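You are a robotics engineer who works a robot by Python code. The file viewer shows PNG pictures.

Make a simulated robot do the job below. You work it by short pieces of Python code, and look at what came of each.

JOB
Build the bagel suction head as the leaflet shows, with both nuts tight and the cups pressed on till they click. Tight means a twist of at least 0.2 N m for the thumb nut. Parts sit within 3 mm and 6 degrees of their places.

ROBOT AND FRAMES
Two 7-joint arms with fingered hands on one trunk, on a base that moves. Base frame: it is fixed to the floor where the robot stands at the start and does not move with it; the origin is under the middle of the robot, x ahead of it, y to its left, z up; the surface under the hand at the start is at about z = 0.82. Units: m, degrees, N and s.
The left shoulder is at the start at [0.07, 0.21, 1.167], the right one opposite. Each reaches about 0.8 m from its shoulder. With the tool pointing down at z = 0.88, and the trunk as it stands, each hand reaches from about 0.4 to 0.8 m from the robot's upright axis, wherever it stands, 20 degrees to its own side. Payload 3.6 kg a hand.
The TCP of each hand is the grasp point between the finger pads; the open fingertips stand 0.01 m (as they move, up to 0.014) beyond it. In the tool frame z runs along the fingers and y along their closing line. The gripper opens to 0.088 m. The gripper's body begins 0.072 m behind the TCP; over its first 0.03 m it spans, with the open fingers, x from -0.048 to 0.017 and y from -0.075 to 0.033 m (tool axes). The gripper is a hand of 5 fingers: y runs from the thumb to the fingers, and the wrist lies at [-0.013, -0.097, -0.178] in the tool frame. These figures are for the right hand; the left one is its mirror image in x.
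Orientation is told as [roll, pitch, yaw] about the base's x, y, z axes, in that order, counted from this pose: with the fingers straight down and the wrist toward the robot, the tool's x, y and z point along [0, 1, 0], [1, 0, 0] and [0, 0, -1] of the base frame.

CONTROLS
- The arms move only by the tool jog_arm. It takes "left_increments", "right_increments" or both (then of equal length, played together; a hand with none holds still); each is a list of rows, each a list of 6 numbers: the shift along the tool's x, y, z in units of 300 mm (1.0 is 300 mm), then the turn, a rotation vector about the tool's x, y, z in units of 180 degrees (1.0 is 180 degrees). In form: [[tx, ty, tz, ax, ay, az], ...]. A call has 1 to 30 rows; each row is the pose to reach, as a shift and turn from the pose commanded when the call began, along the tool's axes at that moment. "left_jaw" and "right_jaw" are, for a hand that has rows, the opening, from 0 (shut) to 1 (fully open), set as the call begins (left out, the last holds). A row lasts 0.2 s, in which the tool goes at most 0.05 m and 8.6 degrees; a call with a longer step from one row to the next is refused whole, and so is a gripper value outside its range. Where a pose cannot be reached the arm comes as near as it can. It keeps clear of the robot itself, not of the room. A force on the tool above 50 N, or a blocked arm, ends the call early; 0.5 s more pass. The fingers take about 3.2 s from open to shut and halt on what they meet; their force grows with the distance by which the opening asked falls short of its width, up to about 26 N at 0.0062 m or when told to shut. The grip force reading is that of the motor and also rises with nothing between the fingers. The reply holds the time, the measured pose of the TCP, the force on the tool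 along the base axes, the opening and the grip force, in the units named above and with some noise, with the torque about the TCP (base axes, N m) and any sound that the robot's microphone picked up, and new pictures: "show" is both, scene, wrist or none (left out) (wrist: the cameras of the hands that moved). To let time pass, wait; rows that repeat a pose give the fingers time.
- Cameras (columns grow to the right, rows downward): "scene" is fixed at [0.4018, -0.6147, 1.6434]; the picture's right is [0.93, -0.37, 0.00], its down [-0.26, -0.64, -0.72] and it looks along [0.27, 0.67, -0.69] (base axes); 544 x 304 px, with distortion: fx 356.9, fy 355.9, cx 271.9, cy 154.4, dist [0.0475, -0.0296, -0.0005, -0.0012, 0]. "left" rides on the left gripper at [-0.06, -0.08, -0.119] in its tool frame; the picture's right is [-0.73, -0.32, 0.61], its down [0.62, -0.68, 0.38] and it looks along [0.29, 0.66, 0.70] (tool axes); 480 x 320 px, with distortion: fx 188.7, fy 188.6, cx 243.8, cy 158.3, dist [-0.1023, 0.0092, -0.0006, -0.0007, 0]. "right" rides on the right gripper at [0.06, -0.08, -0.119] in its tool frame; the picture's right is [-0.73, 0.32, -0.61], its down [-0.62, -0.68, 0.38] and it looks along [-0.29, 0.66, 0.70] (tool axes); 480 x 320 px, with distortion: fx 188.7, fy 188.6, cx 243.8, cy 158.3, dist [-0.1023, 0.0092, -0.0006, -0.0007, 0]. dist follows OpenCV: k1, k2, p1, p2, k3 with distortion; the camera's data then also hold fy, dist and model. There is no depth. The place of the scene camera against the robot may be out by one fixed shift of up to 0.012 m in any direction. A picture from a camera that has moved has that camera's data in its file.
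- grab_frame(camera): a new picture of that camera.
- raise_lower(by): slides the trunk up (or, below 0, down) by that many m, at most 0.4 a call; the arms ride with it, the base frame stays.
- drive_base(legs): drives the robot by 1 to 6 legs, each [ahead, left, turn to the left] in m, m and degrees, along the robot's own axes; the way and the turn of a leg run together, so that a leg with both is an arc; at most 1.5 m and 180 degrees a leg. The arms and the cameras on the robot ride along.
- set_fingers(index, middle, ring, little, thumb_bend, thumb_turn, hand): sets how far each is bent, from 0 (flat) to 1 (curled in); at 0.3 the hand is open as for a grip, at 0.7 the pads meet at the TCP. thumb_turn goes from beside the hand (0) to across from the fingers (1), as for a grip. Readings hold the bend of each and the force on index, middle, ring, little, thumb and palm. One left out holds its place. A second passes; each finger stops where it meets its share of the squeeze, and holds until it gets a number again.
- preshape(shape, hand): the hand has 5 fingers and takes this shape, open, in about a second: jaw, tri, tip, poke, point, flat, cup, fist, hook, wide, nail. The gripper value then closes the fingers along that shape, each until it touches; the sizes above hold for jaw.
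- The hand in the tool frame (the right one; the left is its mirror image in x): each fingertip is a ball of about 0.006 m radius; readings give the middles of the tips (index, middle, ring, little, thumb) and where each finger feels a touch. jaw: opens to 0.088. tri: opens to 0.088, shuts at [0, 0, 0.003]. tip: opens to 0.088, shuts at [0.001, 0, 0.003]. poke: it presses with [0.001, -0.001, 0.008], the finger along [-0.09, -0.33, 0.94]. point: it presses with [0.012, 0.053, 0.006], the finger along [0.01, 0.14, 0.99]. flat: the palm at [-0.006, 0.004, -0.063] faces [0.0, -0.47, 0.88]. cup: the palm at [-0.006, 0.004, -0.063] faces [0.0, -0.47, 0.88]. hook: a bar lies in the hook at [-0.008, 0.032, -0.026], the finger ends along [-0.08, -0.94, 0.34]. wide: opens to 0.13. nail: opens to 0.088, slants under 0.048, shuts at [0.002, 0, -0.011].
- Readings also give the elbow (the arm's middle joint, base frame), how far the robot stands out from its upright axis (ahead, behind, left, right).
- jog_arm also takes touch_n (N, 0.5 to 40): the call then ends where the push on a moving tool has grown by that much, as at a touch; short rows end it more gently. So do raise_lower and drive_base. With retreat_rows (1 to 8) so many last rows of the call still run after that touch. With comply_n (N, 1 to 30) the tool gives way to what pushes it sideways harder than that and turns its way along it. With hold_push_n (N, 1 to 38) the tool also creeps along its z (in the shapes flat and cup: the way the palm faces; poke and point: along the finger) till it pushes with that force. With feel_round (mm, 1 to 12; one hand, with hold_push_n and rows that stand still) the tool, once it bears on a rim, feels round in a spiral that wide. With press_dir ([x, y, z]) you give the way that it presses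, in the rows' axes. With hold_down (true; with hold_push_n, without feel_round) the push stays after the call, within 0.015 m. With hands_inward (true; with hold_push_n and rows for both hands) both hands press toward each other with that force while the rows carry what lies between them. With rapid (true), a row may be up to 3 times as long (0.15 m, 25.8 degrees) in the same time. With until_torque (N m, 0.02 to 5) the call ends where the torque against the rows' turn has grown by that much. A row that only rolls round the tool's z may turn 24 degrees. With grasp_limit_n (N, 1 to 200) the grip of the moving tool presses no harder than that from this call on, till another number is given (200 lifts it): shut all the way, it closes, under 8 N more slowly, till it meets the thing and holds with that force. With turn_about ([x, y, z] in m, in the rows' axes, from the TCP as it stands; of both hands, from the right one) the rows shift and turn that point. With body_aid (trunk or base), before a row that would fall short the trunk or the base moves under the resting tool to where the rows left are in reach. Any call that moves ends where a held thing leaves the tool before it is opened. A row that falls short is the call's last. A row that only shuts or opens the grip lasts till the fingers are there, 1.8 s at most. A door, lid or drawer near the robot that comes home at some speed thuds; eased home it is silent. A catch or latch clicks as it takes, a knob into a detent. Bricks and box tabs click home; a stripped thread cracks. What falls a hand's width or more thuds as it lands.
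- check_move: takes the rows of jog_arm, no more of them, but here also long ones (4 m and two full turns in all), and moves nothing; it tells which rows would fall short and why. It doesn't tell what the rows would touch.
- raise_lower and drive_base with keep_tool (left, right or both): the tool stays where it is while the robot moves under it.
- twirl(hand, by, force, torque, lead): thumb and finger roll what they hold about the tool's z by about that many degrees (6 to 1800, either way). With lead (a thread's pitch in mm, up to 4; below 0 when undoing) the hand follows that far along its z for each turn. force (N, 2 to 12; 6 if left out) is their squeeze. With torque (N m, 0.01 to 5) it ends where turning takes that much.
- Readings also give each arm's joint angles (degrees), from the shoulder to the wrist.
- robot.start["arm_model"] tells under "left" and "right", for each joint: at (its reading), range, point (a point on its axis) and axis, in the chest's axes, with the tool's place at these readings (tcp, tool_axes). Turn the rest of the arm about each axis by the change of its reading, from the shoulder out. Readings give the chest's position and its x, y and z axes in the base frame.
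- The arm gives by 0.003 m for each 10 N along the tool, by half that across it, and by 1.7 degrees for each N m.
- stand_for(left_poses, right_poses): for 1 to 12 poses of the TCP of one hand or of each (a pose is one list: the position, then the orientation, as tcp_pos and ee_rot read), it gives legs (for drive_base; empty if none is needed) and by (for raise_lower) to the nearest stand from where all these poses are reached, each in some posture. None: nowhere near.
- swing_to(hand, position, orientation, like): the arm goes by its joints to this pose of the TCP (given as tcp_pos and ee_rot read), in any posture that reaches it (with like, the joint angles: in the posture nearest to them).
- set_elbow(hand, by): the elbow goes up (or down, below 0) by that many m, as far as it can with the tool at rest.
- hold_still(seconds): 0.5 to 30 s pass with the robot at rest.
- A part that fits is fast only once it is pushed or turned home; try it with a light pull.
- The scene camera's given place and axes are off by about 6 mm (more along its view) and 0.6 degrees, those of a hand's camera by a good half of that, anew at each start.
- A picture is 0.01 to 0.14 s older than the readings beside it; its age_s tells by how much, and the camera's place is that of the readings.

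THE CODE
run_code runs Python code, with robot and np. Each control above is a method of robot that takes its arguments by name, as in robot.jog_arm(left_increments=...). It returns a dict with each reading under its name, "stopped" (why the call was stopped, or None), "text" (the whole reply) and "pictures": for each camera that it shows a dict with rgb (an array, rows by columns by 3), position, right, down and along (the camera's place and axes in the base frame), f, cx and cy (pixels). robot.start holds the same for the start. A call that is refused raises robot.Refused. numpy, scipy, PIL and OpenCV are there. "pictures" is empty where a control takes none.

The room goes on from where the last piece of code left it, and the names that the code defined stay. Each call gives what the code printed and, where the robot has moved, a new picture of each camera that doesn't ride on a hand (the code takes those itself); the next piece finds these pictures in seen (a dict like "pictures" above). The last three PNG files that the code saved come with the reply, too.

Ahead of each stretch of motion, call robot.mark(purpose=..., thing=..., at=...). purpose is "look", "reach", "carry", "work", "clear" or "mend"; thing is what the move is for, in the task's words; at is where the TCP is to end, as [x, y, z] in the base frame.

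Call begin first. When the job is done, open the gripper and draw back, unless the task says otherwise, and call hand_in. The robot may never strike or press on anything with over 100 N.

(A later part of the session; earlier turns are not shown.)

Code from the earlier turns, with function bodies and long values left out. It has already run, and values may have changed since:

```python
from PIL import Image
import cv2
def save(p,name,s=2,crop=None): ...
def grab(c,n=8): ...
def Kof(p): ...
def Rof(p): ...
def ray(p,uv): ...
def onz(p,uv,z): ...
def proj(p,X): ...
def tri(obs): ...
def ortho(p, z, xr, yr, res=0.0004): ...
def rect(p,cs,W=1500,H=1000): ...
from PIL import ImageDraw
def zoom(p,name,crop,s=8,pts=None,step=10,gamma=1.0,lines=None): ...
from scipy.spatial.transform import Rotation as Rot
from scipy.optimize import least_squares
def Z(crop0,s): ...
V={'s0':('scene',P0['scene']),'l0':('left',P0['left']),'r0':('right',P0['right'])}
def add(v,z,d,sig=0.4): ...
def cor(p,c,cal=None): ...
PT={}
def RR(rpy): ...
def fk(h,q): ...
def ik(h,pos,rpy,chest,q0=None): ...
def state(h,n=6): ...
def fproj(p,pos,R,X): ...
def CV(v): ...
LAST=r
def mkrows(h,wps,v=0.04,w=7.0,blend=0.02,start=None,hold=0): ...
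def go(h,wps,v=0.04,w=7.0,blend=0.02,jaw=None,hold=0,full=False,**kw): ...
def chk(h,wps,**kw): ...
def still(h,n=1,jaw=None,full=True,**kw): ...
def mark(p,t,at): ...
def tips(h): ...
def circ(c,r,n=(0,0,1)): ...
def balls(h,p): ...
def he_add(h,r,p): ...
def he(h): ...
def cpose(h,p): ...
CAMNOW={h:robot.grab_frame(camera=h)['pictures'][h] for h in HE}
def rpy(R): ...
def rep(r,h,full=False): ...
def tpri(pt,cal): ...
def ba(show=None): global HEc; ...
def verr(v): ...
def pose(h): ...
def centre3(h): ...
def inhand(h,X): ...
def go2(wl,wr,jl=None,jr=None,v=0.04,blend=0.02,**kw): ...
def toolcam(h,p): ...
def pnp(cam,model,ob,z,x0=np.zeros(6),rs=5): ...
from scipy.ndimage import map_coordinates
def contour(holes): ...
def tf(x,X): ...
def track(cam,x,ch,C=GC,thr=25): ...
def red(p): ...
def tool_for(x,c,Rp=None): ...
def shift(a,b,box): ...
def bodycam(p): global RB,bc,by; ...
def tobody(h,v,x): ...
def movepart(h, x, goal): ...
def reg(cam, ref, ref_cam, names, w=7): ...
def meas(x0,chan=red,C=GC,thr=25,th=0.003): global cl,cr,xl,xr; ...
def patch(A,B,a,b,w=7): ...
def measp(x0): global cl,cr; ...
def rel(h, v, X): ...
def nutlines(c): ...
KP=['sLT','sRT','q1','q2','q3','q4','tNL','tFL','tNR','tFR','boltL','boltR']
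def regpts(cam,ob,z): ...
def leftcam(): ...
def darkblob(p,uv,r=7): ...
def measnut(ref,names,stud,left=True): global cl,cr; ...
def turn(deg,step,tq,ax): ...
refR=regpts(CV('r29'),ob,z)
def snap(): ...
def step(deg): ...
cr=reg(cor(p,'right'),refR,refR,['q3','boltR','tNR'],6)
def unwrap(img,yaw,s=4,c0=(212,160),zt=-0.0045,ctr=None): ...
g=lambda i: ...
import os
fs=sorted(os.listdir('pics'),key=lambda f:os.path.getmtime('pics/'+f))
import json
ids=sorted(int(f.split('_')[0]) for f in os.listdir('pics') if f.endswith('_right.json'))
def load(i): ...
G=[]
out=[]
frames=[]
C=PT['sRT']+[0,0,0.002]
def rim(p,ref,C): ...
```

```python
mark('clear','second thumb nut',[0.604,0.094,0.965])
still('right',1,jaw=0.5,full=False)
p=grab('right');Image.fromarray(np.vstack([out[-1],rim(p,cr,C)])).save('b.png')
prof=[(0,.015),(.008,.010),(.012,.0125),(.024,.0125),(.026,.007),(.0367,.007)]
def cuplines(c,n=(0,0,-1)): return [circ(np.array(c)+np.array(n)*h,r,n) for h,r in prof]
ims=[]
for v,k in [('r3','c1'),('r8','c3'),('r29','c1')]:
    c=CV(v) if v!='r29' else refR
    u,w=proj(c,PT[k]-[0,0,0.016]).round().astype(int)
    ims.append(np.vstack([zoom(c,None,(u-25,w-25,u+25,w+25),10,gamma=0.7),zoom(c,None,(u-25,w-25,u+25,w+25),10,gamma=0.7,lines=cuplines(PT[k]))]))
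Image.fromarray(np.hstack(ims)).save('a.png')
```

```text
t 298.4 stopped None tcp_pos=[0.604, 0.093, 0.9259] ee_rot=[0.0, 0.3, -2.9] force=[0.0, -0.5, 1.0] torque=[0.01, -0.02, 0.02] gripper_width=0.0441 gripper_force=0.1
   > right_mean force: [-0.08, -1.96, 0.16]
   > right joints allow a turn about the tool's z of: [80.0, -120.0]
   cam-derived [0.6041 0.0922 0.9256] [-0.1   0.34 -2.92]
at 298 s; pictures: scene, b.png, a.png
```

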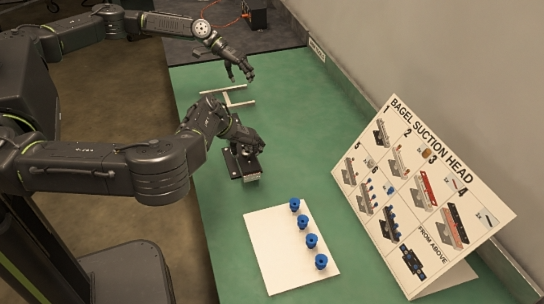

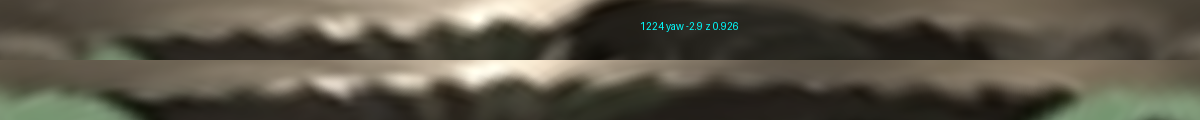

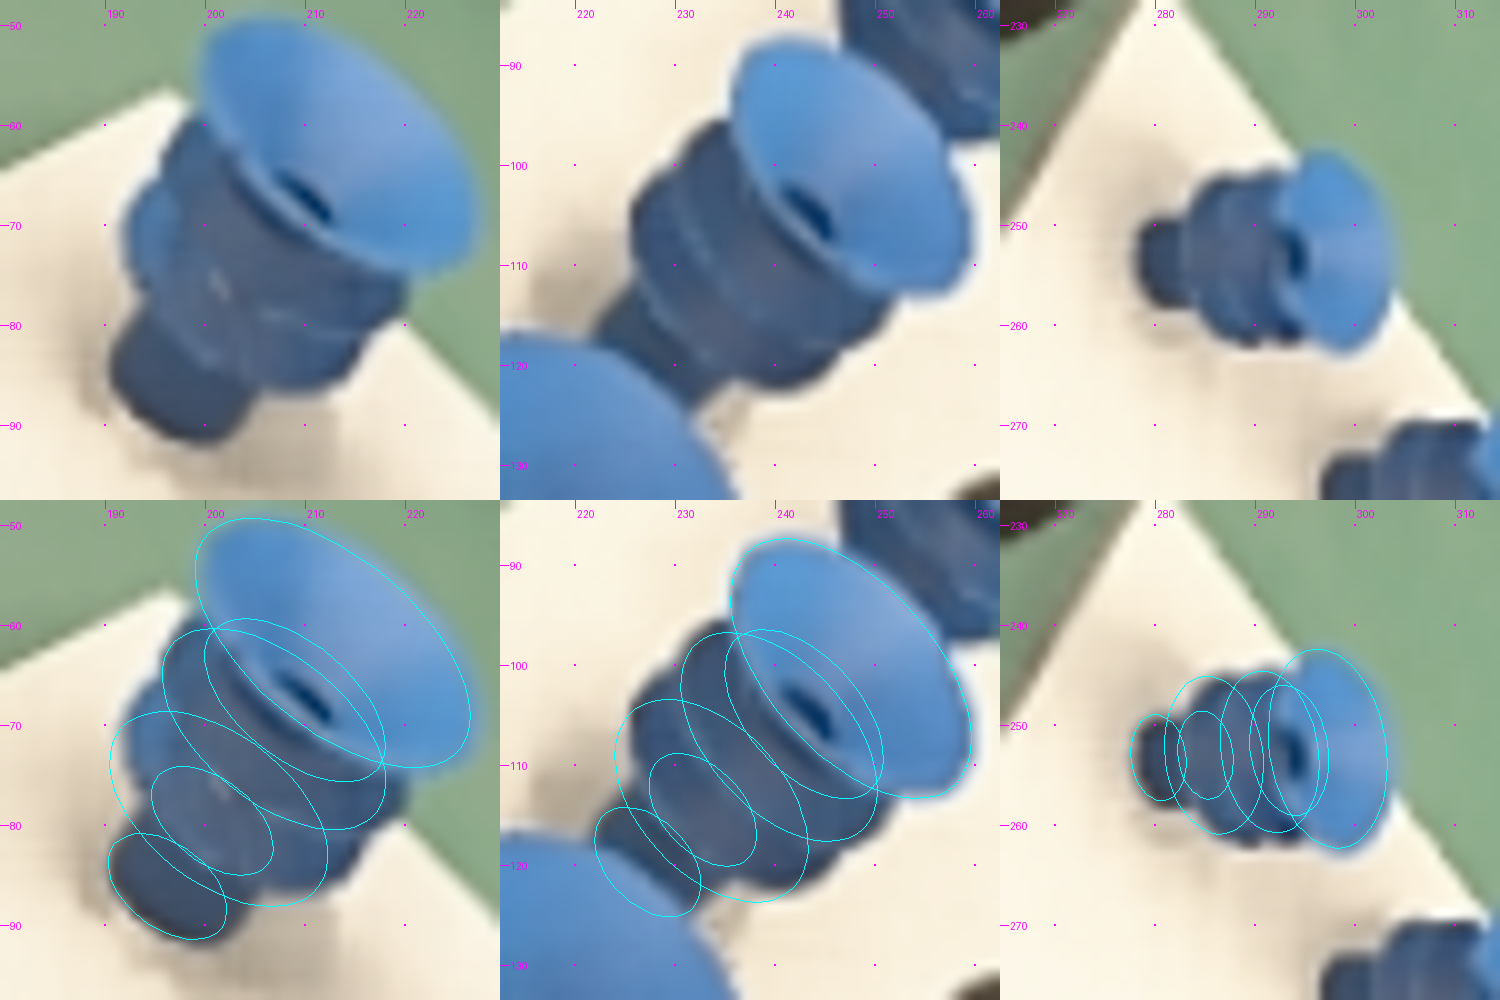

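```python
def blue(p): a=p['rgb'].astype(float);return cv2.GaussianBlur(a[...,2]-a[...,0],(0,0),0.6)
def fitlip(cam,c,sz=0.0007,n=np.array([0,0,1.]),r=0.015):
    ch=blue(cam);t=np.linspace(0,2*np.pi,72,endpoint=False);N=np.c_[np.cos(t),np.sin(t),0*t];x=np.r_[c,0,0.];c=np.array(c)
    P=lambda x,rr=r,N=N:x[:3]+(rr*N)@Rot.from_rotvec([x[3],x[4],0]).as_matrix().T
    for rng in [5,3,2]:
        uv=proj(cam,P(x));tt=np.roll(uv,-1,0)-np.roll(uv,1,0);nn=np.c_[-tt[:,1],tt[:,0]];nn/=np.linalg.norm(nn,axis=1)[:,None];nn*=np.sign(((uv-uv.mean(0))*nn).sum(1))[:,None]
        s=np.arange(-rng,rng+.01,.1);g=uv[:,None]+s[None,:,None]*nn[:,None]
        dv=-np.gradient(map_coordinates(ch,[g[...,1],g[...,0]],order=3,mode='nearest'),.1,axis=1);k=dv.argmax(1);ok=(dv.max(1)>6)&(k>0)&(k<len(s)-1);e=uv+s[k][:,None]*nn
        f=lambda x:np.r_[((proj(cam,P(x))-e)*nn).sum(1)[ok]/0.6,(x[2]-c[2])/sz*3,np.degrees(x[3:])/1.5]
        so=least_squares(f,x,x_scale=0.001,loss='soft_l1');x=so.x
    print('lip',x[:3],np.degrees(x[3:]).round(1),ok.sum(),np.median(abs(so.fun[:-3])*.6).round(2));return x[:3]
def tocup(k,o=[0,-2,0],zl=0.975):
    p0,_=pose('right');tg=PT[k]+[0,0,-0.0128]-RR(o)@[-0.0005,-0.001,0]
    wps=[([p0[0],p0[1],zl],None),([(p0[0]+tg[0])/2,min(0.0,p0[1]-0.05),zl-0.005],o),([tg[0],tg[1],0.91],o),([tg[0],tg[1],0.885],o)]
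    chk('right',wps+[(tg,o)])
    mark('reach','cup',tg);go('right',wps,blend=0.012,hold=1,jaw=0.55)
    p=cor(grab('right'),'right');X=fitlip(p,PT[k])
    d=X-PT[k];print('seen',d*1000)
    zoom(p,'a.png',(170,130,290,250),6,lines=[circ(X,0.015)])
    assert np.linalg.norm(d[:2])<0.004
    pc_=cpose('right',CAMNOW['right'])[0];p1,_=pose('right')
    dd=tg+np.r_[d[:2],0]-pc_;dd[:2]*=0.75;dd[2]=tg[2]-(p1[2]+0.885)/2
    go('right',[(p1+[dd[0],dd[1],-0.008],o),(p1+dd,o)],v=0.012,blend=0.003,hold=1)
    p=grab('right');cam=toolcam('right',p);pp,R=pose('right');X=fitlip(cam,R.T@(PT[k]-pp))
    zoom(cam,'b.png',(190,135,290,235),7,lines=[circ(X,0.015)]+[circ(t,0.006,t-cam['position']) for t in np.array(LAST['right_fingertips'])[[0,1,4]]])
    return X
X=tocup('c4',zl=0.965)
```

```text
every row is in reach
right fingertips at the last pose, as now bent (base frame): [[0.7, -0.245, 0.849], [0.7, -0.259, 0.85], [0.664, -0.273, 0.9], [0.664, -0.283, 0.905], [0.643, -0.252, 0.848]]
t 302.4 stopped None tcp_pos=[0.6698, -0.2521, 0.8836] ee_rot=[0.0, -2.1, 0.0] force=[-0.4, -0.3, -0.1] torque=[0.03, -0.01, 0.02] gripper_width=0.0485 gripper_force=0.0
   > right joints allow a turn about the tool's z of: [0.0, 0.0]
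   cam-derived [ 0.6695 -0.2519  0.8836] [ 0.03 -2.09 -0.09]
lip [ 0.6705 -0.2555  0.8651] [-1.5 -2.2] 62 0.19
seen [-0.285  -0.4641  0.1361]
t 303.7 stopped None tcp_pos=[0.6724, -0.254, 0.8523] ee_rot=[0.1, -2.1, 0.0] force=[-0.6, -0.1, -0.6] torque=[-0.02, 0.0, -0.01] gripper_width=0.0485 gripper_force=0.2
   > right joints allow a turn about the tool's z of: [0.0, 0.0]
   cam-derived [ 0.6727 -0.254   0.8526] [ 0.17 -2.14 -0.04]
lip [-0.0007 -0.0016 -0.0124] [-0.1  0.1] 46 0.18
at 304 s; pictures: scene, a.png, b.png
```

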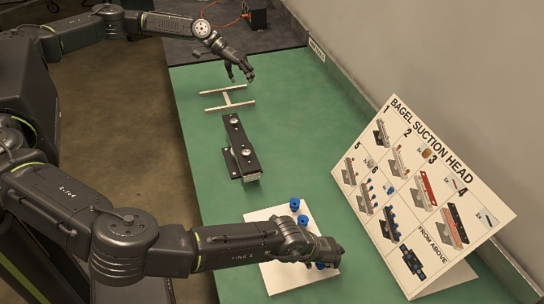

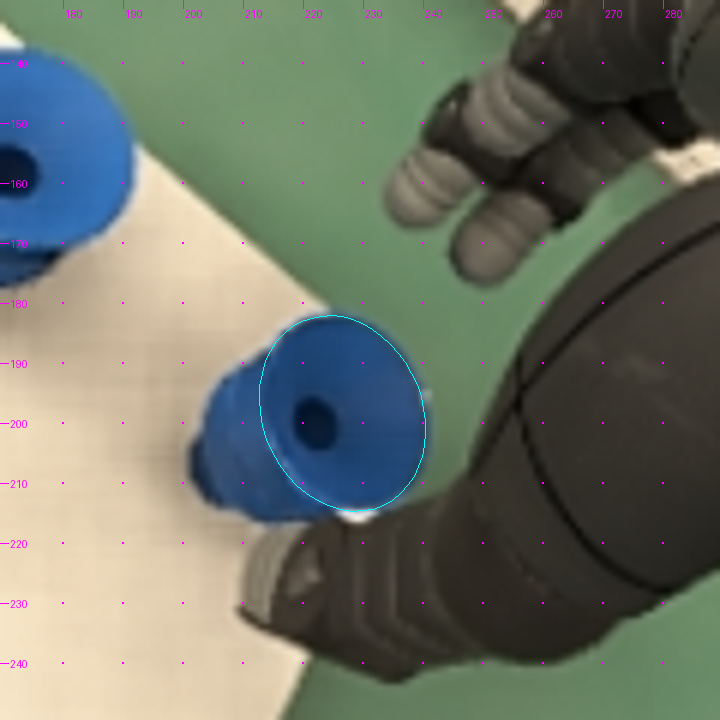

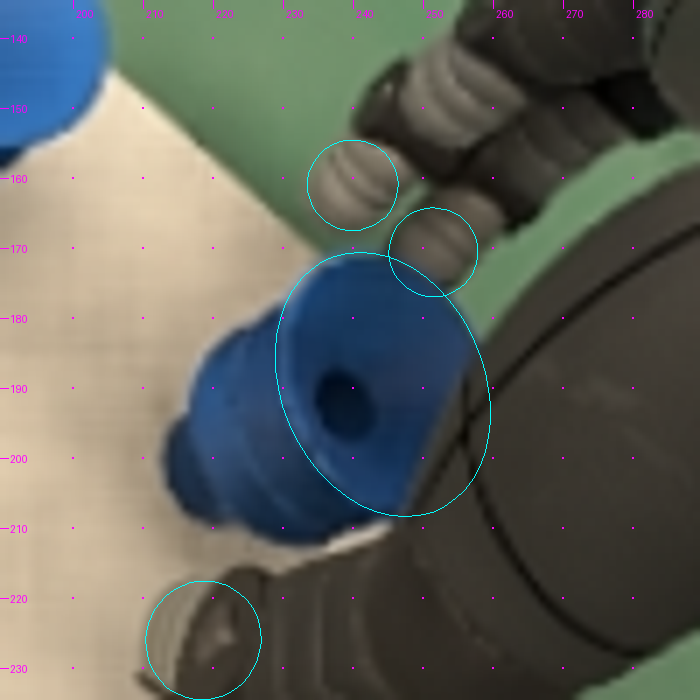

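```python
before=toolcam('right',grab('right'))
r=still('right',1,jaw=0.1,grasp_limit_n=7.5)
cam=toolcam('right',grab('right'));X2=fitlip(cam,X)
Image.fromarray(np.hstack([zoom(c,None,(200,150,270,230),9,gamma=.7) for c in (before,cam)])).save('a.png')
```

```text
t 305.3 stopped None tcp_pos=[0.6725, -0.2538, 0.8524] ee_rot=[0.0, -2.1, 0.0] force=[-0.6, -0.9, -0.6] torque=[0.0, 0.0, -0.01] gripper_width=0.0193 gripper_force=5.1 finger forces=[1.9, 3.1, 0.0, 0.0, 4.9, 0.0] bend=[0.61, 0.6, 0.99, 1.0, 0.6, 1.0] fingertips=[[0.0085, 0.0156, 0.0039], [-0.0074, 0.0159, 0.004], [-0.0202, -0.006, -0.0522], [-0.0303, -0.0063, -0.0559], [0.001, -0.0189, 0.0026]] joint angles=[84.4, 58.0, -109.9, 61.6, 96.4, -27.7, 4.7]
   > right_mean force: [0.02, 0.11, 0.16]
   > right_touch: [[0.005, 0.0124, 0.0029], [-0.007, 0.0129, 0.0029], -, -, [-0.0012, -0.0154, 0.0033]]
   > right joints allow a turn about the tool's z of: [0.0, 0.0]
   cam-derived [ 0.6728 -0.2538  0.8527] [ 0.14 -2.16 -0.02]
lip [-0.0015  0.0001 -0.0123] [ 2.9 -0.7] 37 0.08
at 305 s; pictures: scene, a.png
```

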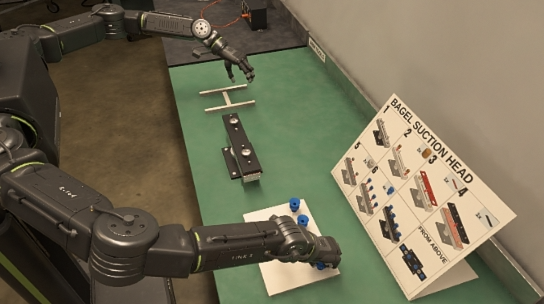

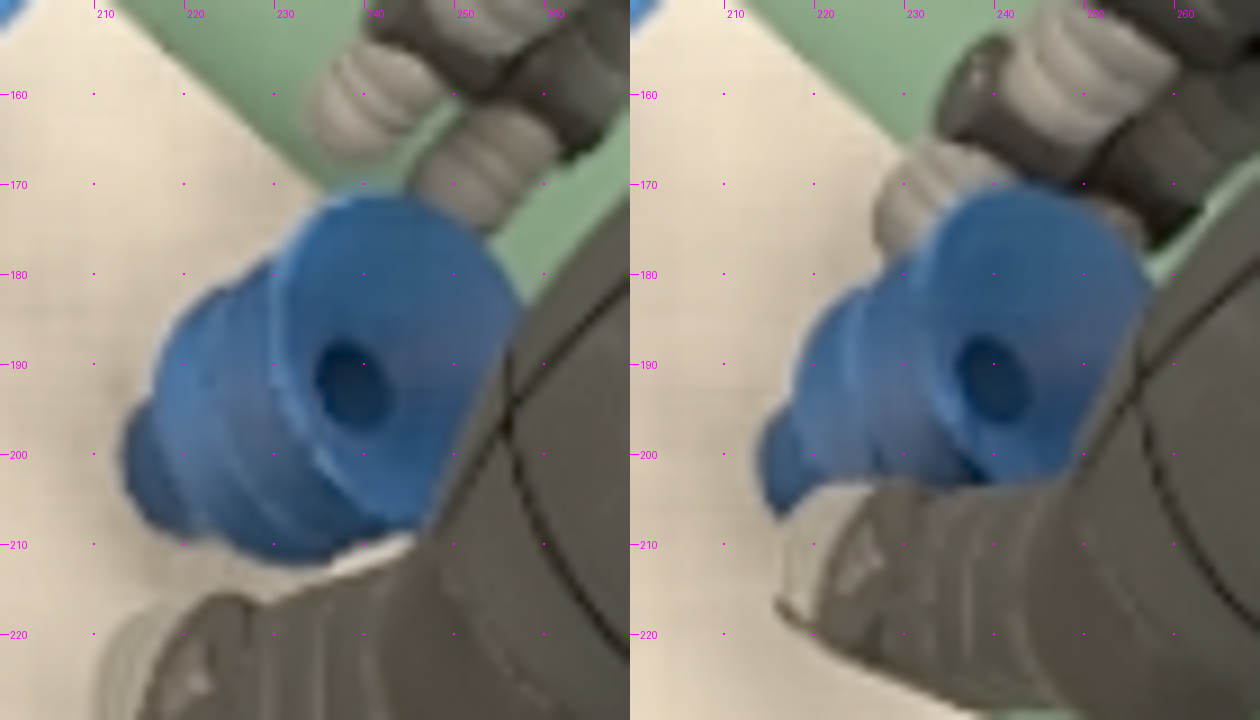

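```python
def carrycup(q,o,stem=(-0.001,-0.0026,0.0243),gap=0.007):
    p0,_=pose('right');tg=PT[q]+[0,0,gap]-RR(o)@np.array(stem)
    wps=[([p0[0],p0[1],0.915],None),([0.63,min(-0.02,p0[1]+0.2),0.978],[0,o[1],o[2]*0.4]),([tg[0],tg[1]-0.004,0.978],o),(tg,o)]
    chk('right',wps)
    mark('carry','cup',tg-[0,0,gap+0.012])
    go('right',wps,blend=0.012,hold=1,jaw=0.1,grasp_limit_n=14,full=True)
carrycup('q1',[0,-3.5,25])
V['r30']=('right',grab('right'));cl=leftcam()
zoom(CV('r30'),'b.png',(140,120,320,300),5,pts=[PT[k] for k in KP],gamma=0.8)
pp,R=pose('right');top=pp+R@X2
prof=[(0,.015),(.011,.013),(.020,.013),(.0367,.007)]
Image.fromarray(np.hstack([zoom(cl,None,(345,15,420,95),9,gamma=.7,lines=cuplines(top)),zoom(CV('r30'),None,(195,150,270,230),9,gamma=.7,lines=cuplines(top))])).save('a.png')
```

```text
every row is in reach
right fingertips at the last pose, as now bent (base frame): [[0.625, 0.293, 0.951], [0.632, 0.28, 0.951], [0.614, 0.258, 1.006], [0.618, 0.249, 1.01], [0.597, 0.273, 0.95]]
t 310.1 stopped None tcp_pos=[0.6134, 0.2791, 0.9552] ee_rot=[-0.1, -3.3, 24.8] force=[0.9, 0.2, 0.3] torque=[-0.01, 0.0, -0.03] gripper_width=0.02 gripper_force=10.1 finger forces=[3.5, 6.1, 0.1, 0.0, 9.3, 0.1] bend=[0.63, 0.61, 1.0, 1.0, 0.59, 1.0] fingertips=[[0.0085, 0.0141, 0.0031], [-0.0067, 0.0164, 0.0032], [-0.0212, -0.0039, -0.0549], [-0.0309, -0.0055, -0.0594], [0.001, -0.0189, 0.0026]] joint angles=[97.7, 12.7, -106.7, 89.1, 59.8, -53.2, 67.1]
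   > right_touch: [[0.0049, 0.0106, 0.0021], [-0.0058, 0.0125, 0.0026], -, -, [-0.0009, -0.0147, 0.0032]]
   > right joints allow a turn about the tool's z of: [80.0, -90.0]
   cam-derived [0.6128 0.2797 0.9549] [ 0.05 -3.29 24.78]
at 310 s; pictures: scene, b.png, a.png
```

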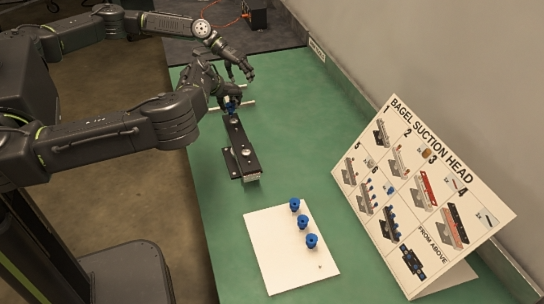

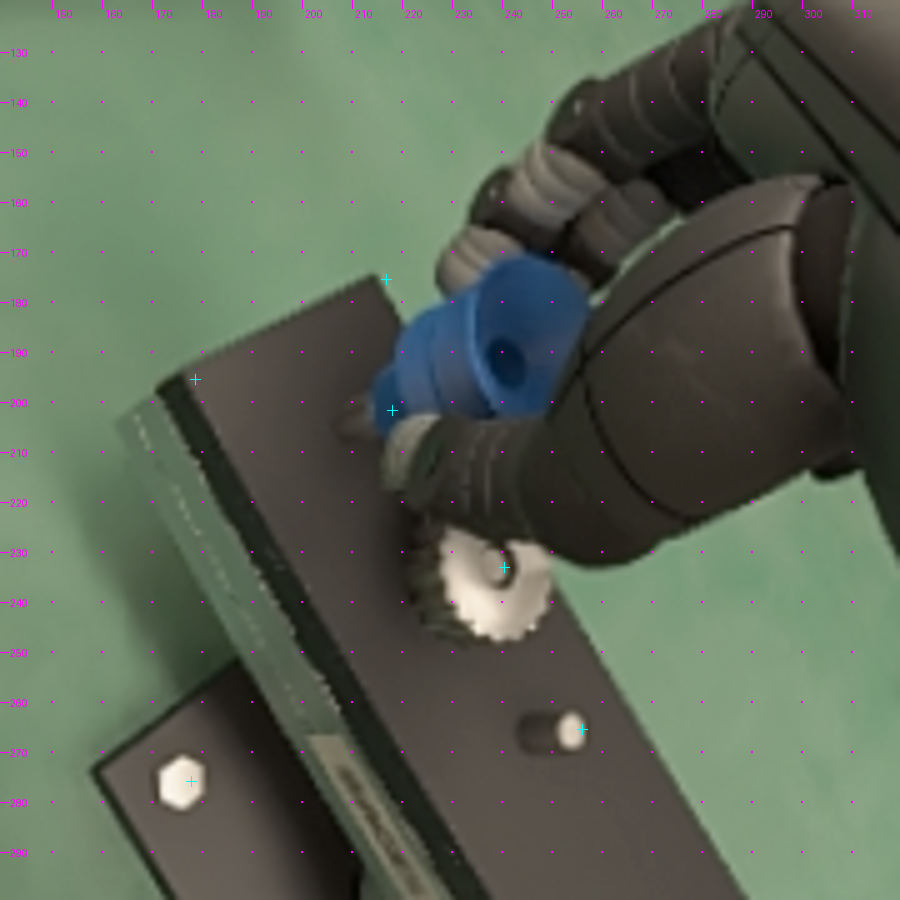

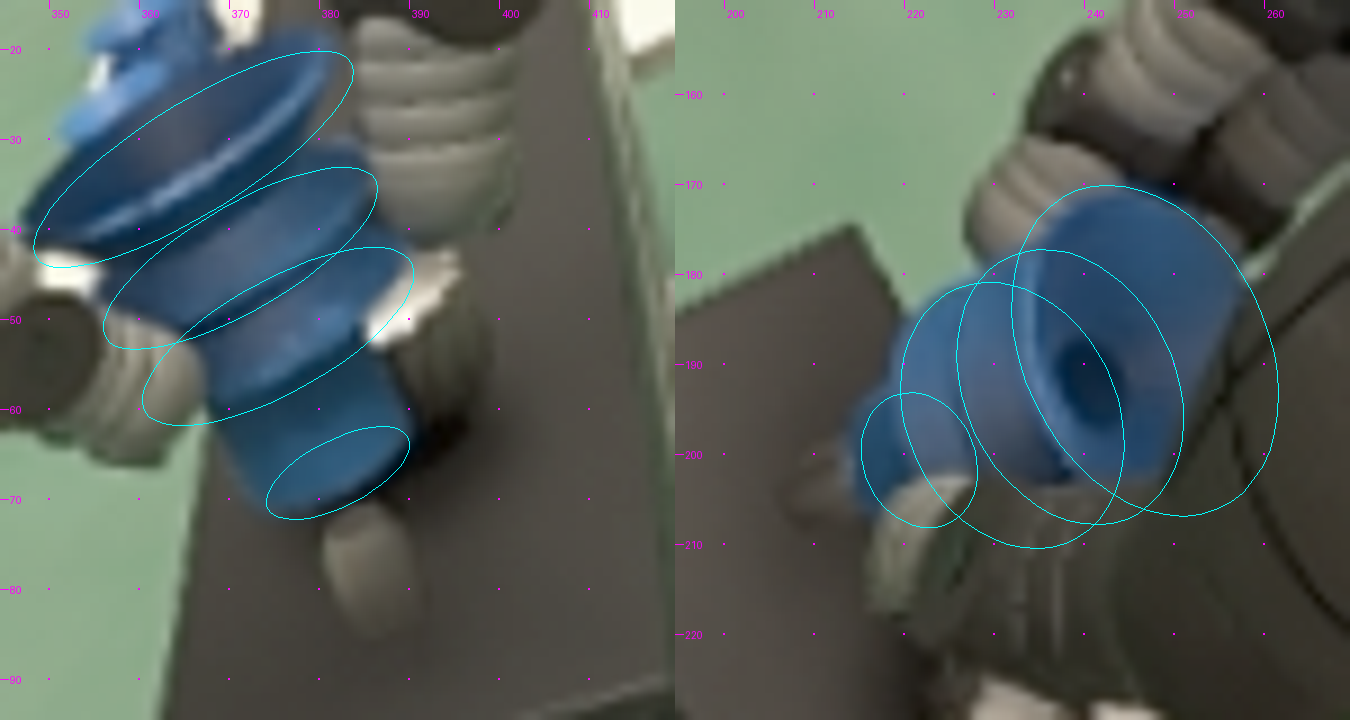

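```python
z=Z((140,120),5);ob=dict(q2=(571,731),boltL=(181,783),tNL=(183,372),tFL=(376,272))
add('r30',z,ob,0.5);add('r26',Z((120,110),5),dict(tNL=(246,192),tFL=(461,166)),0.5)
ba(['q1','q2','q3','q4','sLT','sRT','tNL','tFL'])
ref1=regpts(CV('r30'),ob,z)
prof=[(0,.015),(.011,.013),(.020,.013),(.0285,.0075),(.0367,.0075)]
from matplotlib.path import Path as MP
```

```text
cost 85.1 428
scene [1.5 7.9 4.6] [0.58 0.11 0.24] [3.6 3.2 2.7]
left [0.9 1.3 5. ] [-0.21  0.15  0.16] [0.5 0.5 0.7]
right [ 3.4  1.2 -1.9] [ 0.15 -0.26 -0.08] [0.5 0.4 0.6]
r23 [-0.9  0.  -0.1] [ 0.    0.03 -0.01]
r26 [-0.2  0.1  0.3] [-0.    0.01 -0.  ]
r29 [ 0.4 -0.5  0.2] [-0.02 -0.01  0.02]
r30 [1.3 0.3 0.2] [ 0.   -0.04  0.03]
q1 [0.6129 0.2788 0.9241] [0.5 0.4 0.6] []
q2 [0.609  0.2089 0.924 ] [0.5 0.4 0.6] []
q3 [0.6048 0.129  0.9242] [0.4 0.4 0.6] []
q4 [0.6009 0.0591 0.9241] [0.5 0.4 0.6] []
sLT [0.612  0.2434 0.9279] [0.5 0.4 0.7] []
sRT [0.6026 0.0936 0.9279] [0.4 0.4 0.7] []
tFL [0.6388 0.3019 0.9123] [0.6 0.6 0.7] []
tNL [0.5893 0.3043 0.9123] [0.5 0.5 0.6] []
reg [ 0.1 -0.1 -0.1] [ 0.2 -0.1  0.2 -0.1 -0.3 -0.  -0.   0.2]
Traceback (most recent call last):
  File "code84", line 7, in <module>
    from matplotlib.path import Path as MP
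ModuleNotFoundError: No module named 'matplotlib'
at 310 s; pictures: none, as the robot has not moved
```

```python
def cuppts(x,h,r,t):
    return x[:3]+np.c_[r*np.cos(t),r*np.sin(t),-h+0*t]@Rot.from_rotvec([x[3],x[4],0]).as_matrix().T
HH=0.007
def fitcup(cams,c,sz=0.0008,hole=True,x=None):
    t=np.linspace(0,2*np.pi,60,endpoint=False);x=np.r_[c,0,0.] if x is None else x;chs=[blue(k) for k in cams]
    hu=darkblob(cams[0],proj(cams[0],cuppts(x,HH,0,t)[0]),8) if hole else None
    for rng in [4,3,2]:
        E=[]
        for cam,ch in zip(cams,chs):
            U=[proj(cam,cuppts(x,h,r,t)) for h,r in prof]
            for i,(h,r) in enumerate(prof):
                if i==3: continue
                uv=U[i];tt=np.roll(uv,-1,0)-np.roll(uv,1,0);nn=np.c_[-tt[:,1],tt[:,0]];nn/=np.linalg.norm(nn,axis=1)[:,None];nn*=np.sign(((uv-uv.mean(0))*nn).sum(1))[:,None]
                hulls=[cv2.convexHull(np.vstack([U[a],U[b]]).astype(np.float32)) for a,b in [(0,0),(1,2),(3,4)]]
                vis=np.array([all(cv2.pointPolygonTest(H,tuple(map(float,q)),False)<0 for H in hulls) for q in uv+0.7*nn])
                s=np.arange(-rng,rng+.01,.1);g=uv[:,None]+s[None,:,None]*nn[:,None]
                dv=-np.gradient(map_coordinates(ch,[g[...,1],g[...,0]],order=3,mode='nearest'),.1,axis=1);k=dv.argmax(1)
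                ok=vis&(dv.max(1)>5)&(k>0)&(k<len(s)-1)&(uv[:,1]>2)
                if cam is cams[0]: ok&=(uv[:,1]<(204 if i==4 else 200))&(uv[:,0]+0.5*(uv[:,1]-180)<255)
                E.append((cam,h,r,t[ok],(uv+s[k][:,None]*nn)[ok],nn[ok]))
        def f(x):
            o=[((proj(cam,cuppts(x,h,r,tt))-e)*nn).sum(1)/0.7 for cam,h,r,tt,e,nn in E if len(tt)]
            if hole: o.append((proj(cams[0],cuppts(x,HH,0,t)[0])-hu)/0.5)
            return np.r_[np.concatenate(o),(x[2]-c[2])/sz,np.degrees(x[3:])/3]
        so=least_squares(f,x,x_scale=0.001,loss='soft_l1');x=so.x
    b=cuppts(x,0.0367,0,t)[0];print('cup top',x[:3],'tilt',np.degrees(x[3:]).round(1),'stem',b,[len(e[3]) for e in E],np.median(abs(so.fun)*.7).round(2));return x,b
def cupov(x): t=np.linspace(0,2*np.pi,40);return [cuppts(x,h,r,t) for h,r in prof]
pb=cor(dict(before,**{k:V['r30'][1][k] for k in ['position','right','down','along']}),'right')
x1,b1=fitcup([ref1],top);x,b=fitcup([ref1,cl],top)
print((b1-PT['q1'])*1000,(b-PT['q1'])*1000)
Q=[circ(PT['q1'],0.003),circ(PT['q1']-[0,0,0.012],0.004)]
Image.fromarray(np.hstack([zoom(cl,None,(345,15,420,95),9,gamma=.7,lines=cupov(x)+Q),zoom(ref1,None,(195,150,270,230),9,gamma=.7,lines=cupov(x)+Q)])).save('a.png')
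```

```text
cup top [0.6119 0.2768 0.969 ] tilt [ 2.1 -1.2] stem [0.6127 0.2781 0.9323] [18, 4, 12, 18] 0.28
cup top [0.6133 0.277  0.9688] tilt [1.3 0.5] stem [0.6129 0.2778 0.9321] [18, 5, 12, 18, 49, 16, 14, 36] 0.29
[-0.1831 -0.6453  8.2273] [ 0.0678 -0.9155  8.01  ]
at 310 s; pictures: a.png
```

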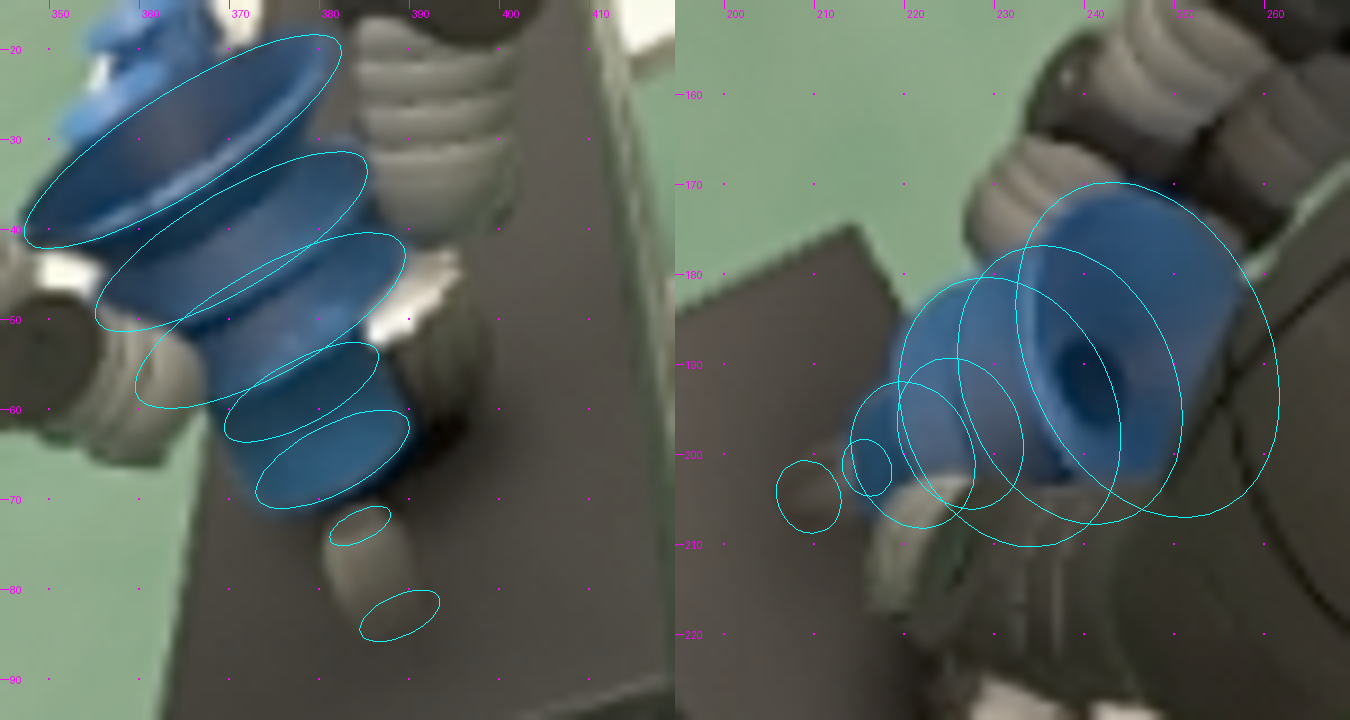

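```python
def meascup(ref,names,q,left=True):
    global cr,cl
    p=grab('right');c0=cor(p,'right');cr=reg(c0,ref,ref,names,6);cl=leftcam()
    pp,R=cpose('right',p);top=pp+R@X2+cr['position']-c0['position']
    x,b=fitcup([cr,cl] if left else [cr],top,sz=0.002 if left else 0.0008);print('stem-nipple',((b-PT[q])*1000).round(1))
    Q=[circ(PT[q],0.003),circ(PT[q]-[0,0,0.012],0.004)]
    Image.fromarray(np.hstack([zoom(cl,None,(345,20,420,100) if q=='q1' else (345,0,420,80),9,gamma=.7,lines=cupov(x)[::4]+Q),zoom(cr,None,(195,150,270,230),9,gamma=.7,lines=cupov(x)[::4]+Q)])).save('a.png')
    return x,b-PT[q]
p0,_=pose('right');a=p0+[0,0.0007,-0.004]
go('right',[(a,None),(a-[0,0,0.017],None)],v=0.004,blend=0.0005,touch_n=4,full=True)
x,d=meascup(ref1,['q2','boltL','tNL','sLT'],'q1')
```

```text
t 312.3 stopped stopped in row 7 (right hand): the force on the tool changed by as much as was asked; the commanded pose now lies on the row's line, as far along as the tool got tcp_pos=[0.6133, 0.2814, 0.9359] ee_rot=[-0.1, -3.2, 24.8] force=[-1.2, 2.2, 1.6] torque=[0.01, 0.01, -0.01] gripper_width=0.0192 gripper_force=13.3 finger forces=[6.7, 8.2, 0.0, 0.0, 11.9, 0.0] bend=[0.63, 0.61, 1.0, 1.0, 0.59, 1.0] fingertips=[[0.0074, 0.0141, 0.002], [-0.0067, 0.0164, 0.0032], [-0.0212, -0.0039, -0.0549], [-0.0309, -0.0055, -0.0594], [0.001, -0.0189, 0.0026]] joint angles=[95.4, 12.1, -107.2, 88.1, 57.3, -52.3, 68.0]
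   > right_touch: [[0.0058, 0.0128, 0.0033], [-0.0052, 0.0117, 0.0033], -, -, [0.0001, -0.0149, 0.0028]]
   > right joints allow a turn about the tool's z of: [80.0, -90.0]
   > heard: snap
   > stopped in row 7 (right hand): the force on the tool changed by as much as was asked; the commanded pose now lies on the row's line, as far along as the tool got
   cam-derived [0.6133 0.2817 0.935 ] [ 0.06 -3.27 24.93]
reg 4 [ 0.4 -0.7  1.6] [-0.1  0.4  0.   0.3  0.3 -0.1 -0.2 -0.5]
cup top [0.6124 0.2799 0.9499] tilt [-0.4 -0.4] stem [0.6127 0.2796 0.9132] [20, 5, 12, 16, 48, 16, 13, 36] 0.39
stem-nipple [ -0.2   0.8 -10.9]
at 312 s; pictures: scene, a.png
```

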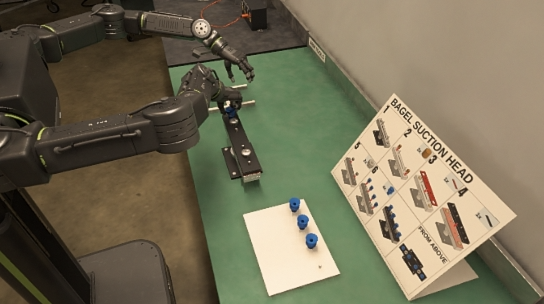

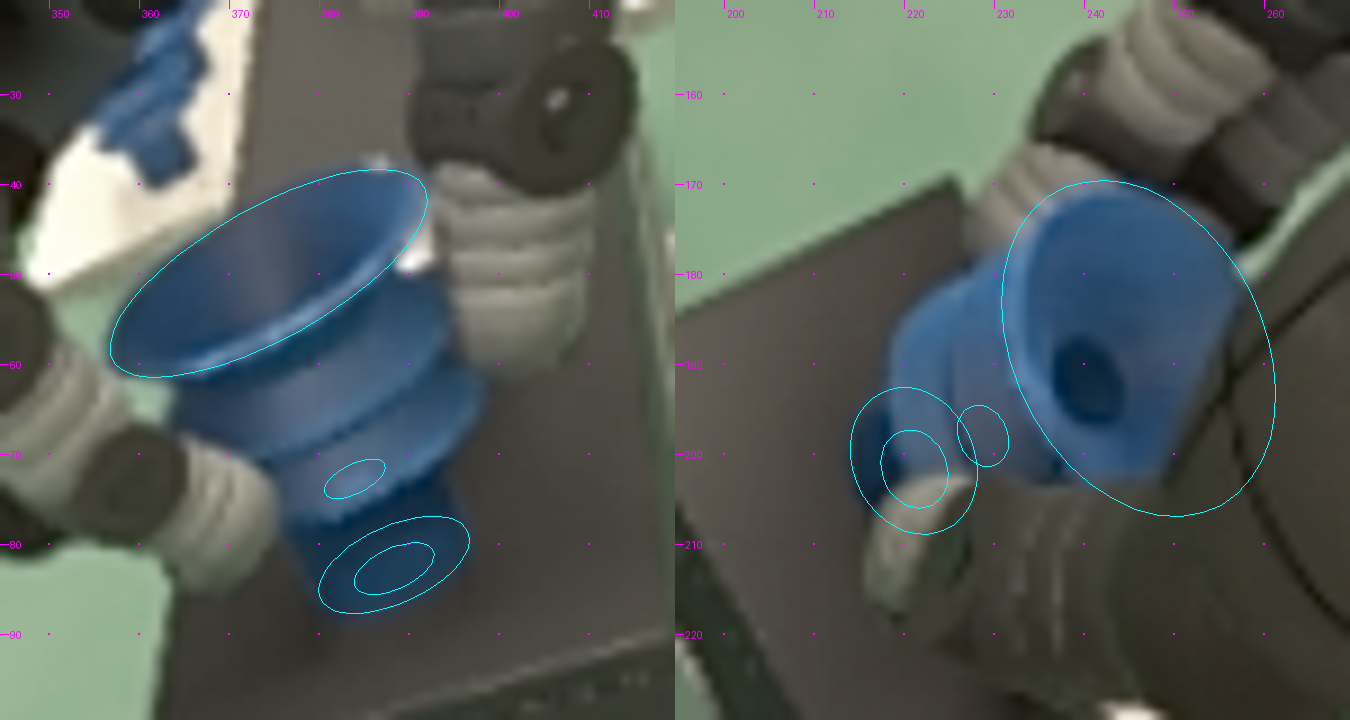

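```python
mark('work','cup',pose('right')[0])
r=still('right',3,hold_push_n=7,full=False)
x,d=meascup(ref1,['q2','boltL','tNL','sLT'],'q1')
fz=r['right_force'][2];p0,_=pose('right')
r=go('right',[(p0+[0,0,0.0045],None)],v=0.0007,blend=0.0001,touch_n=max(fz,0)+1.8,hold=2)
x,d=meascup(ref1,['q2','boltL','tNL','sLT'],'q1')
```

```text
t 313.1 stopped None tcp_pos=[0.6143, 0.2803, 0.9356] ee_rot=[0.0, -3.3, 25.0] force=[-1.5, 2.1, 7.3] torque=[0.04, 0.04, 0.02] gripper_width=0.0204 gripper_force=13.9
   > right_mean force: [-1.92, 3.03, 3.95]
   > right_touch: [[0.0051, 0.0111, 0.0033], [-0.0057, 0.0113, 0.0025], -, -, [0.0, -0.0141, 0.0016]]
   > right joints allow a turn about the tool's z of: [80.0, -90.0]
   cam-derived [0.6139 0.2804 0.9351] [ 0.03 -3.25 24.97]
reg 3 [0.1 0.6 0.2] [-0.1  0.2 -0.  -0.1  0.1 -0.2]
cup top [0.6126 0.2798 0.9495] tilt [-0.3 -0.5] stem [0.6129 0.2795 0.9128] [20, 5, 12, 17, 48, 13, 12, 36] 0.38
stem-nipple [  0.    0.8 -11.3]
t 315.5 stopped None tcp_pos=[0.6141, 0.2808, 0.9367] ee_rot=[0.1, -3.0, 24.9] force=[-3.3, 3.5, -1.6] torque=[0.01, -0.01, -0.01] gripper_width=0.0194 gripper_force=14.9
   > right_mean force: [-2.97, 2.84, -1.65]
   > right_touch: [[0.0045, 0.0114, 0.0034], [-0.0057, 0.0118, 0.0026], -, -, [-0.0007, -0.0145, 0.0029]]
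   > right joints allow a turn about the tool's z of: [80.0, -90.0]
   cam-derived [0.6139 0.2817 0.9356] [ 0.03 -3.12 24.89]
reg 4 [ 0.2 -1.1  1.6] [-0.   0.5  0.   0.3  0.3 -0.1 -0.3 -0.6]
cup top [0.6125 0.28   0.9498] tilt [-0.7 -0.5] stem [0.6127 0.2796 0.9131] [20, 5, 12, 16, 48, 10, 13, 36] 0.31
stem-nipple [ -0.1   0.8 -11. ]
at 316 s; pictures: scene, a.png
```

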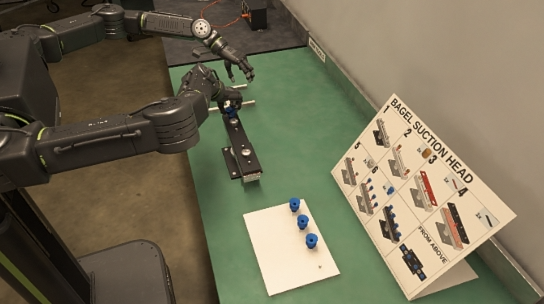

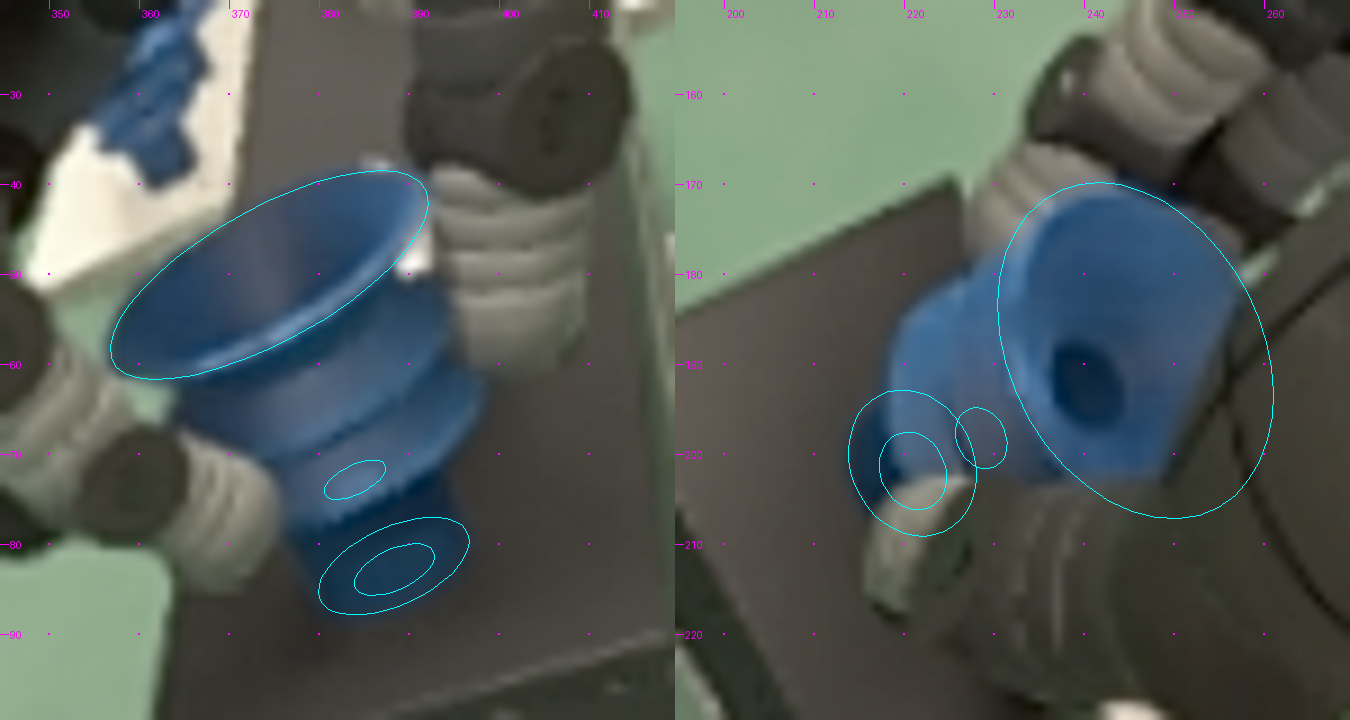

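```python
def release():
    p0,_=pose('right');mark('clear','cup',[p0[0],p0[1],0.98]);still('right',1,jaw=0.55,full=False)
def gripcup(X):
    global X2
    assert abs(X[0]+0.0005)<0.0022 and abs(X[1]+0.001)<0.003
    r=still('right',1,jaw=0.1,grasp_limit_n=7.5)
    cam=toolcam('right',grab('right'));X2=fitlip(cam,X)
    zoom(cam,'c.png',(200,150,270,230),7,gamma=.7)
release()
X=tocup('c3',zl=0.982)
gripcup(X)
```

```text
t 317.8 stopped None tcp_pos=[0.6142, 0.2804, 0.9369] ee_rot=[-0.1, -3.1, 24.7] force=[-0.5, -0.3, -0.3] torque=[-0.02, -0.03, 0.0] gripper_width=0.0492 gripper_force=0.0
   > right_mean force: [-0.43, 0.93, 0.11]
   > right joints allow a turn about the tool's z of: [80.0, -90.0]
   cam-derived [0.614  0.2813 0.9359] [-0.01 -3.23 24.8 ]
every row is in reach
right fingertips at the last pose, as now bent (base frame): [[0.709, -0.189, 0.852], [0.709, -0.203, 0.852], [0.671, -0.217, 0.899], [0.671, -0.227, 0.907], [0.647, -0.196, 0.849]]
t 322.2 stopped None tcp_pos=[0.6789, -0.1959, 0.8871] ee_rot=[0.0, -2.0, 0.3] force=[-0.1, 0.0, 0.1] torque=[0.03, -0.03, -0.01] gripper_width=0.0493 gripper_force=0.1
   > right joints allow a turn about the tool's z of: [100.0, 0.0]
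   cam-derived [ 0.6791 -0.1963  0.8862] [ 0.01 -2.07  0.13]
lip [ 0.6748 -0.1952  0.8648] [-1.9 -0.9] 65 0.2
seen [ 0.0819  0.1313 -0.0374]
t 323.8 stopped None tcp_pos=[0.6769, -0.1932, 0.8534] ee_rot=[0.0, -2.0, 0.2] force=[-0.1, -0.2, -0.3] torque=[0.03, 0.0, -0.02] gripper_width=0.0493 gripper_force=0.0
   > right joints allow a turn about the tool's z of: [100.0, 0.0]
   cam-derived [ 0.6773 -0.1938  0.8535] [ 0.04 -2.07  0.17]
lip [-0.0015 -0.001  -0.0114] [0.3 0.4] 43 0.12
t 325.4 stopped None tcp_pos=[0.6772, -0.1933, 0.8533] ee_rot=[0.0, -2.0, 0.2] force=[0.8, 0.4, 0.4] torque=[-0.05, 0.0, 0.0] gripper_width=0.0196 gripper_force=6.5 finger forces=[2.6, 4.2, 0.0, 0.0, 6.2, 0.0] bend=[0.62, 0.61, 0.98, 1.0, 0.6, 1.0] fingertips=[[0.0067, 0.0138, 0.0028], [-0.0067, 0.0163, 0.0032], [-0.0216, -0.0059, -0.0512], [-0.0296, -0.0067, -0.0561], [-0.0004, -0.0196, 0.0027]] joint angles=[87.9, 56.0, -114.0, 71.1, 79.1, -28.2, 27.2]
   > right_mean force: [0.05, 0.17, 0.04]
   > right_touch: [[0.0044, 0.0115, 0.0032], [-0.0061, 0.0119, 0.0024], -, -, [-0.0015, -0.0156, 0.003]]
   > right joints allow a turn about the tool's z of: [100.0, 0.0]
   cam-derived [ 0.6776 -0.1939  0.8534] [ 0.03 -2.06  0.17]
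lip [-0.002  -0.0009 -0.0114] [0.5 0.5] 35 0.12
at 325 s; pictures: scene, a.png, b.png, c.png
```

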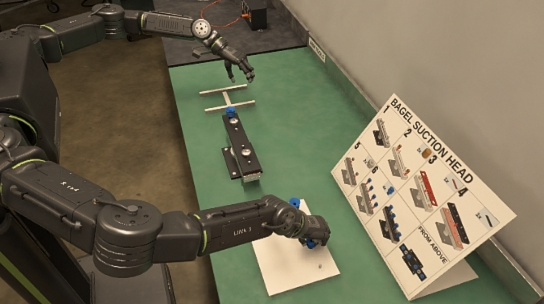

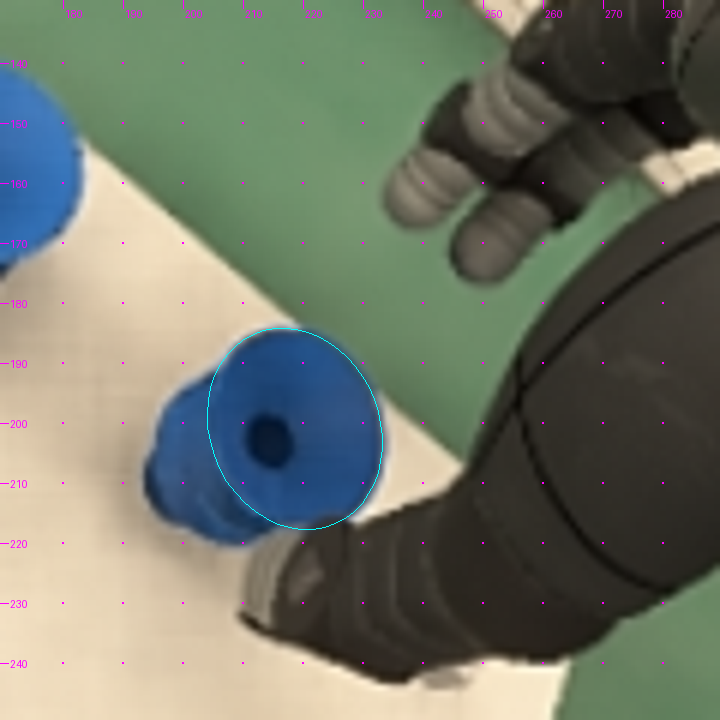

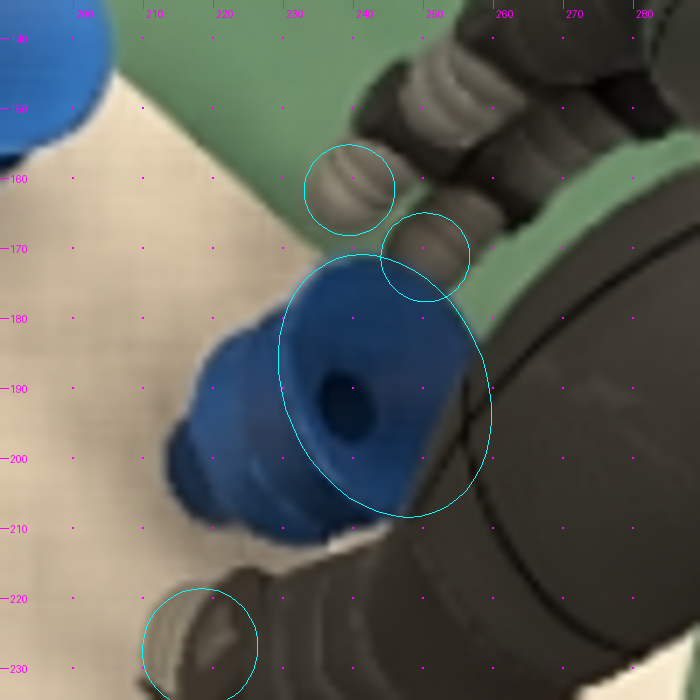

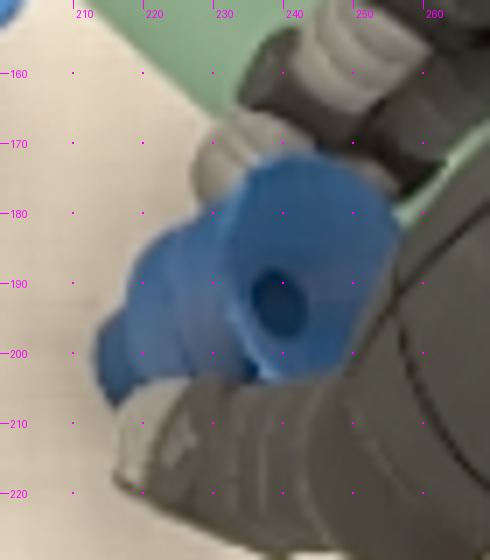

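```python
carrycup('q2',[0,-2.5,20],stem=(-0.0015,-0.0025,0.0253))
V['r31']=('right',grab('right'))
zoom(CV('r31'),'b.png',(110,100,320,320),4,pts=[PT[k] for k in KP],gamma=0.8)
```

```text
every row is in reach
right fingertips at the last pose, as now bent (base frame): [[0.621, 0.222, 0.953], [0.626, 0.209, 0.952], [0.608, 0.188, 1.006], [0.61, 0.179, 1.011], [0.59, 0.204, 0.952]]
t 329.8 stopped None tcp_pos=[0.6089, 0.211, 0.9556] ee_rot=[0.1, -2.6, 19.9] force=[-0.9, 0.3, -0.9] torque=[0.02, 0.0, 0.01] gripper_width=0.0179 gripper_force=13.6 finger forces=[5.5, 8.2, 0.1, 0.1, 12.8, 0.0] bend=[0.63, 0.61, 1.0, 1.0, 0.6, 1.0] fingertips=[[0.0078, 0.0136, 0.003], [-0.0067, 0.0163, 0.0032], [-0.0209, -0.0037, -0.0552], [-0.0304, -0.0052, -0.0586], [0.0001, -0.0192, 0.003]] joint angles=[98.4, 23.4, -106.9, 98.4, 57.6, -55.9, 69.9]
   > right_touch: [[0.0053, 0.0114, 0.0029], [-0.0059, 0.0115, 0.0031], -, -, [-0.0013, -0.0152, 0.0032]]
   > right joints allow a turn about the tool's z of: [90.0, -100.0]
   cam-derived [0.609  0.2114 0.9555] [ 0.18 -2.46 19.82]
at 330 s; pictures: scene, b.png
```

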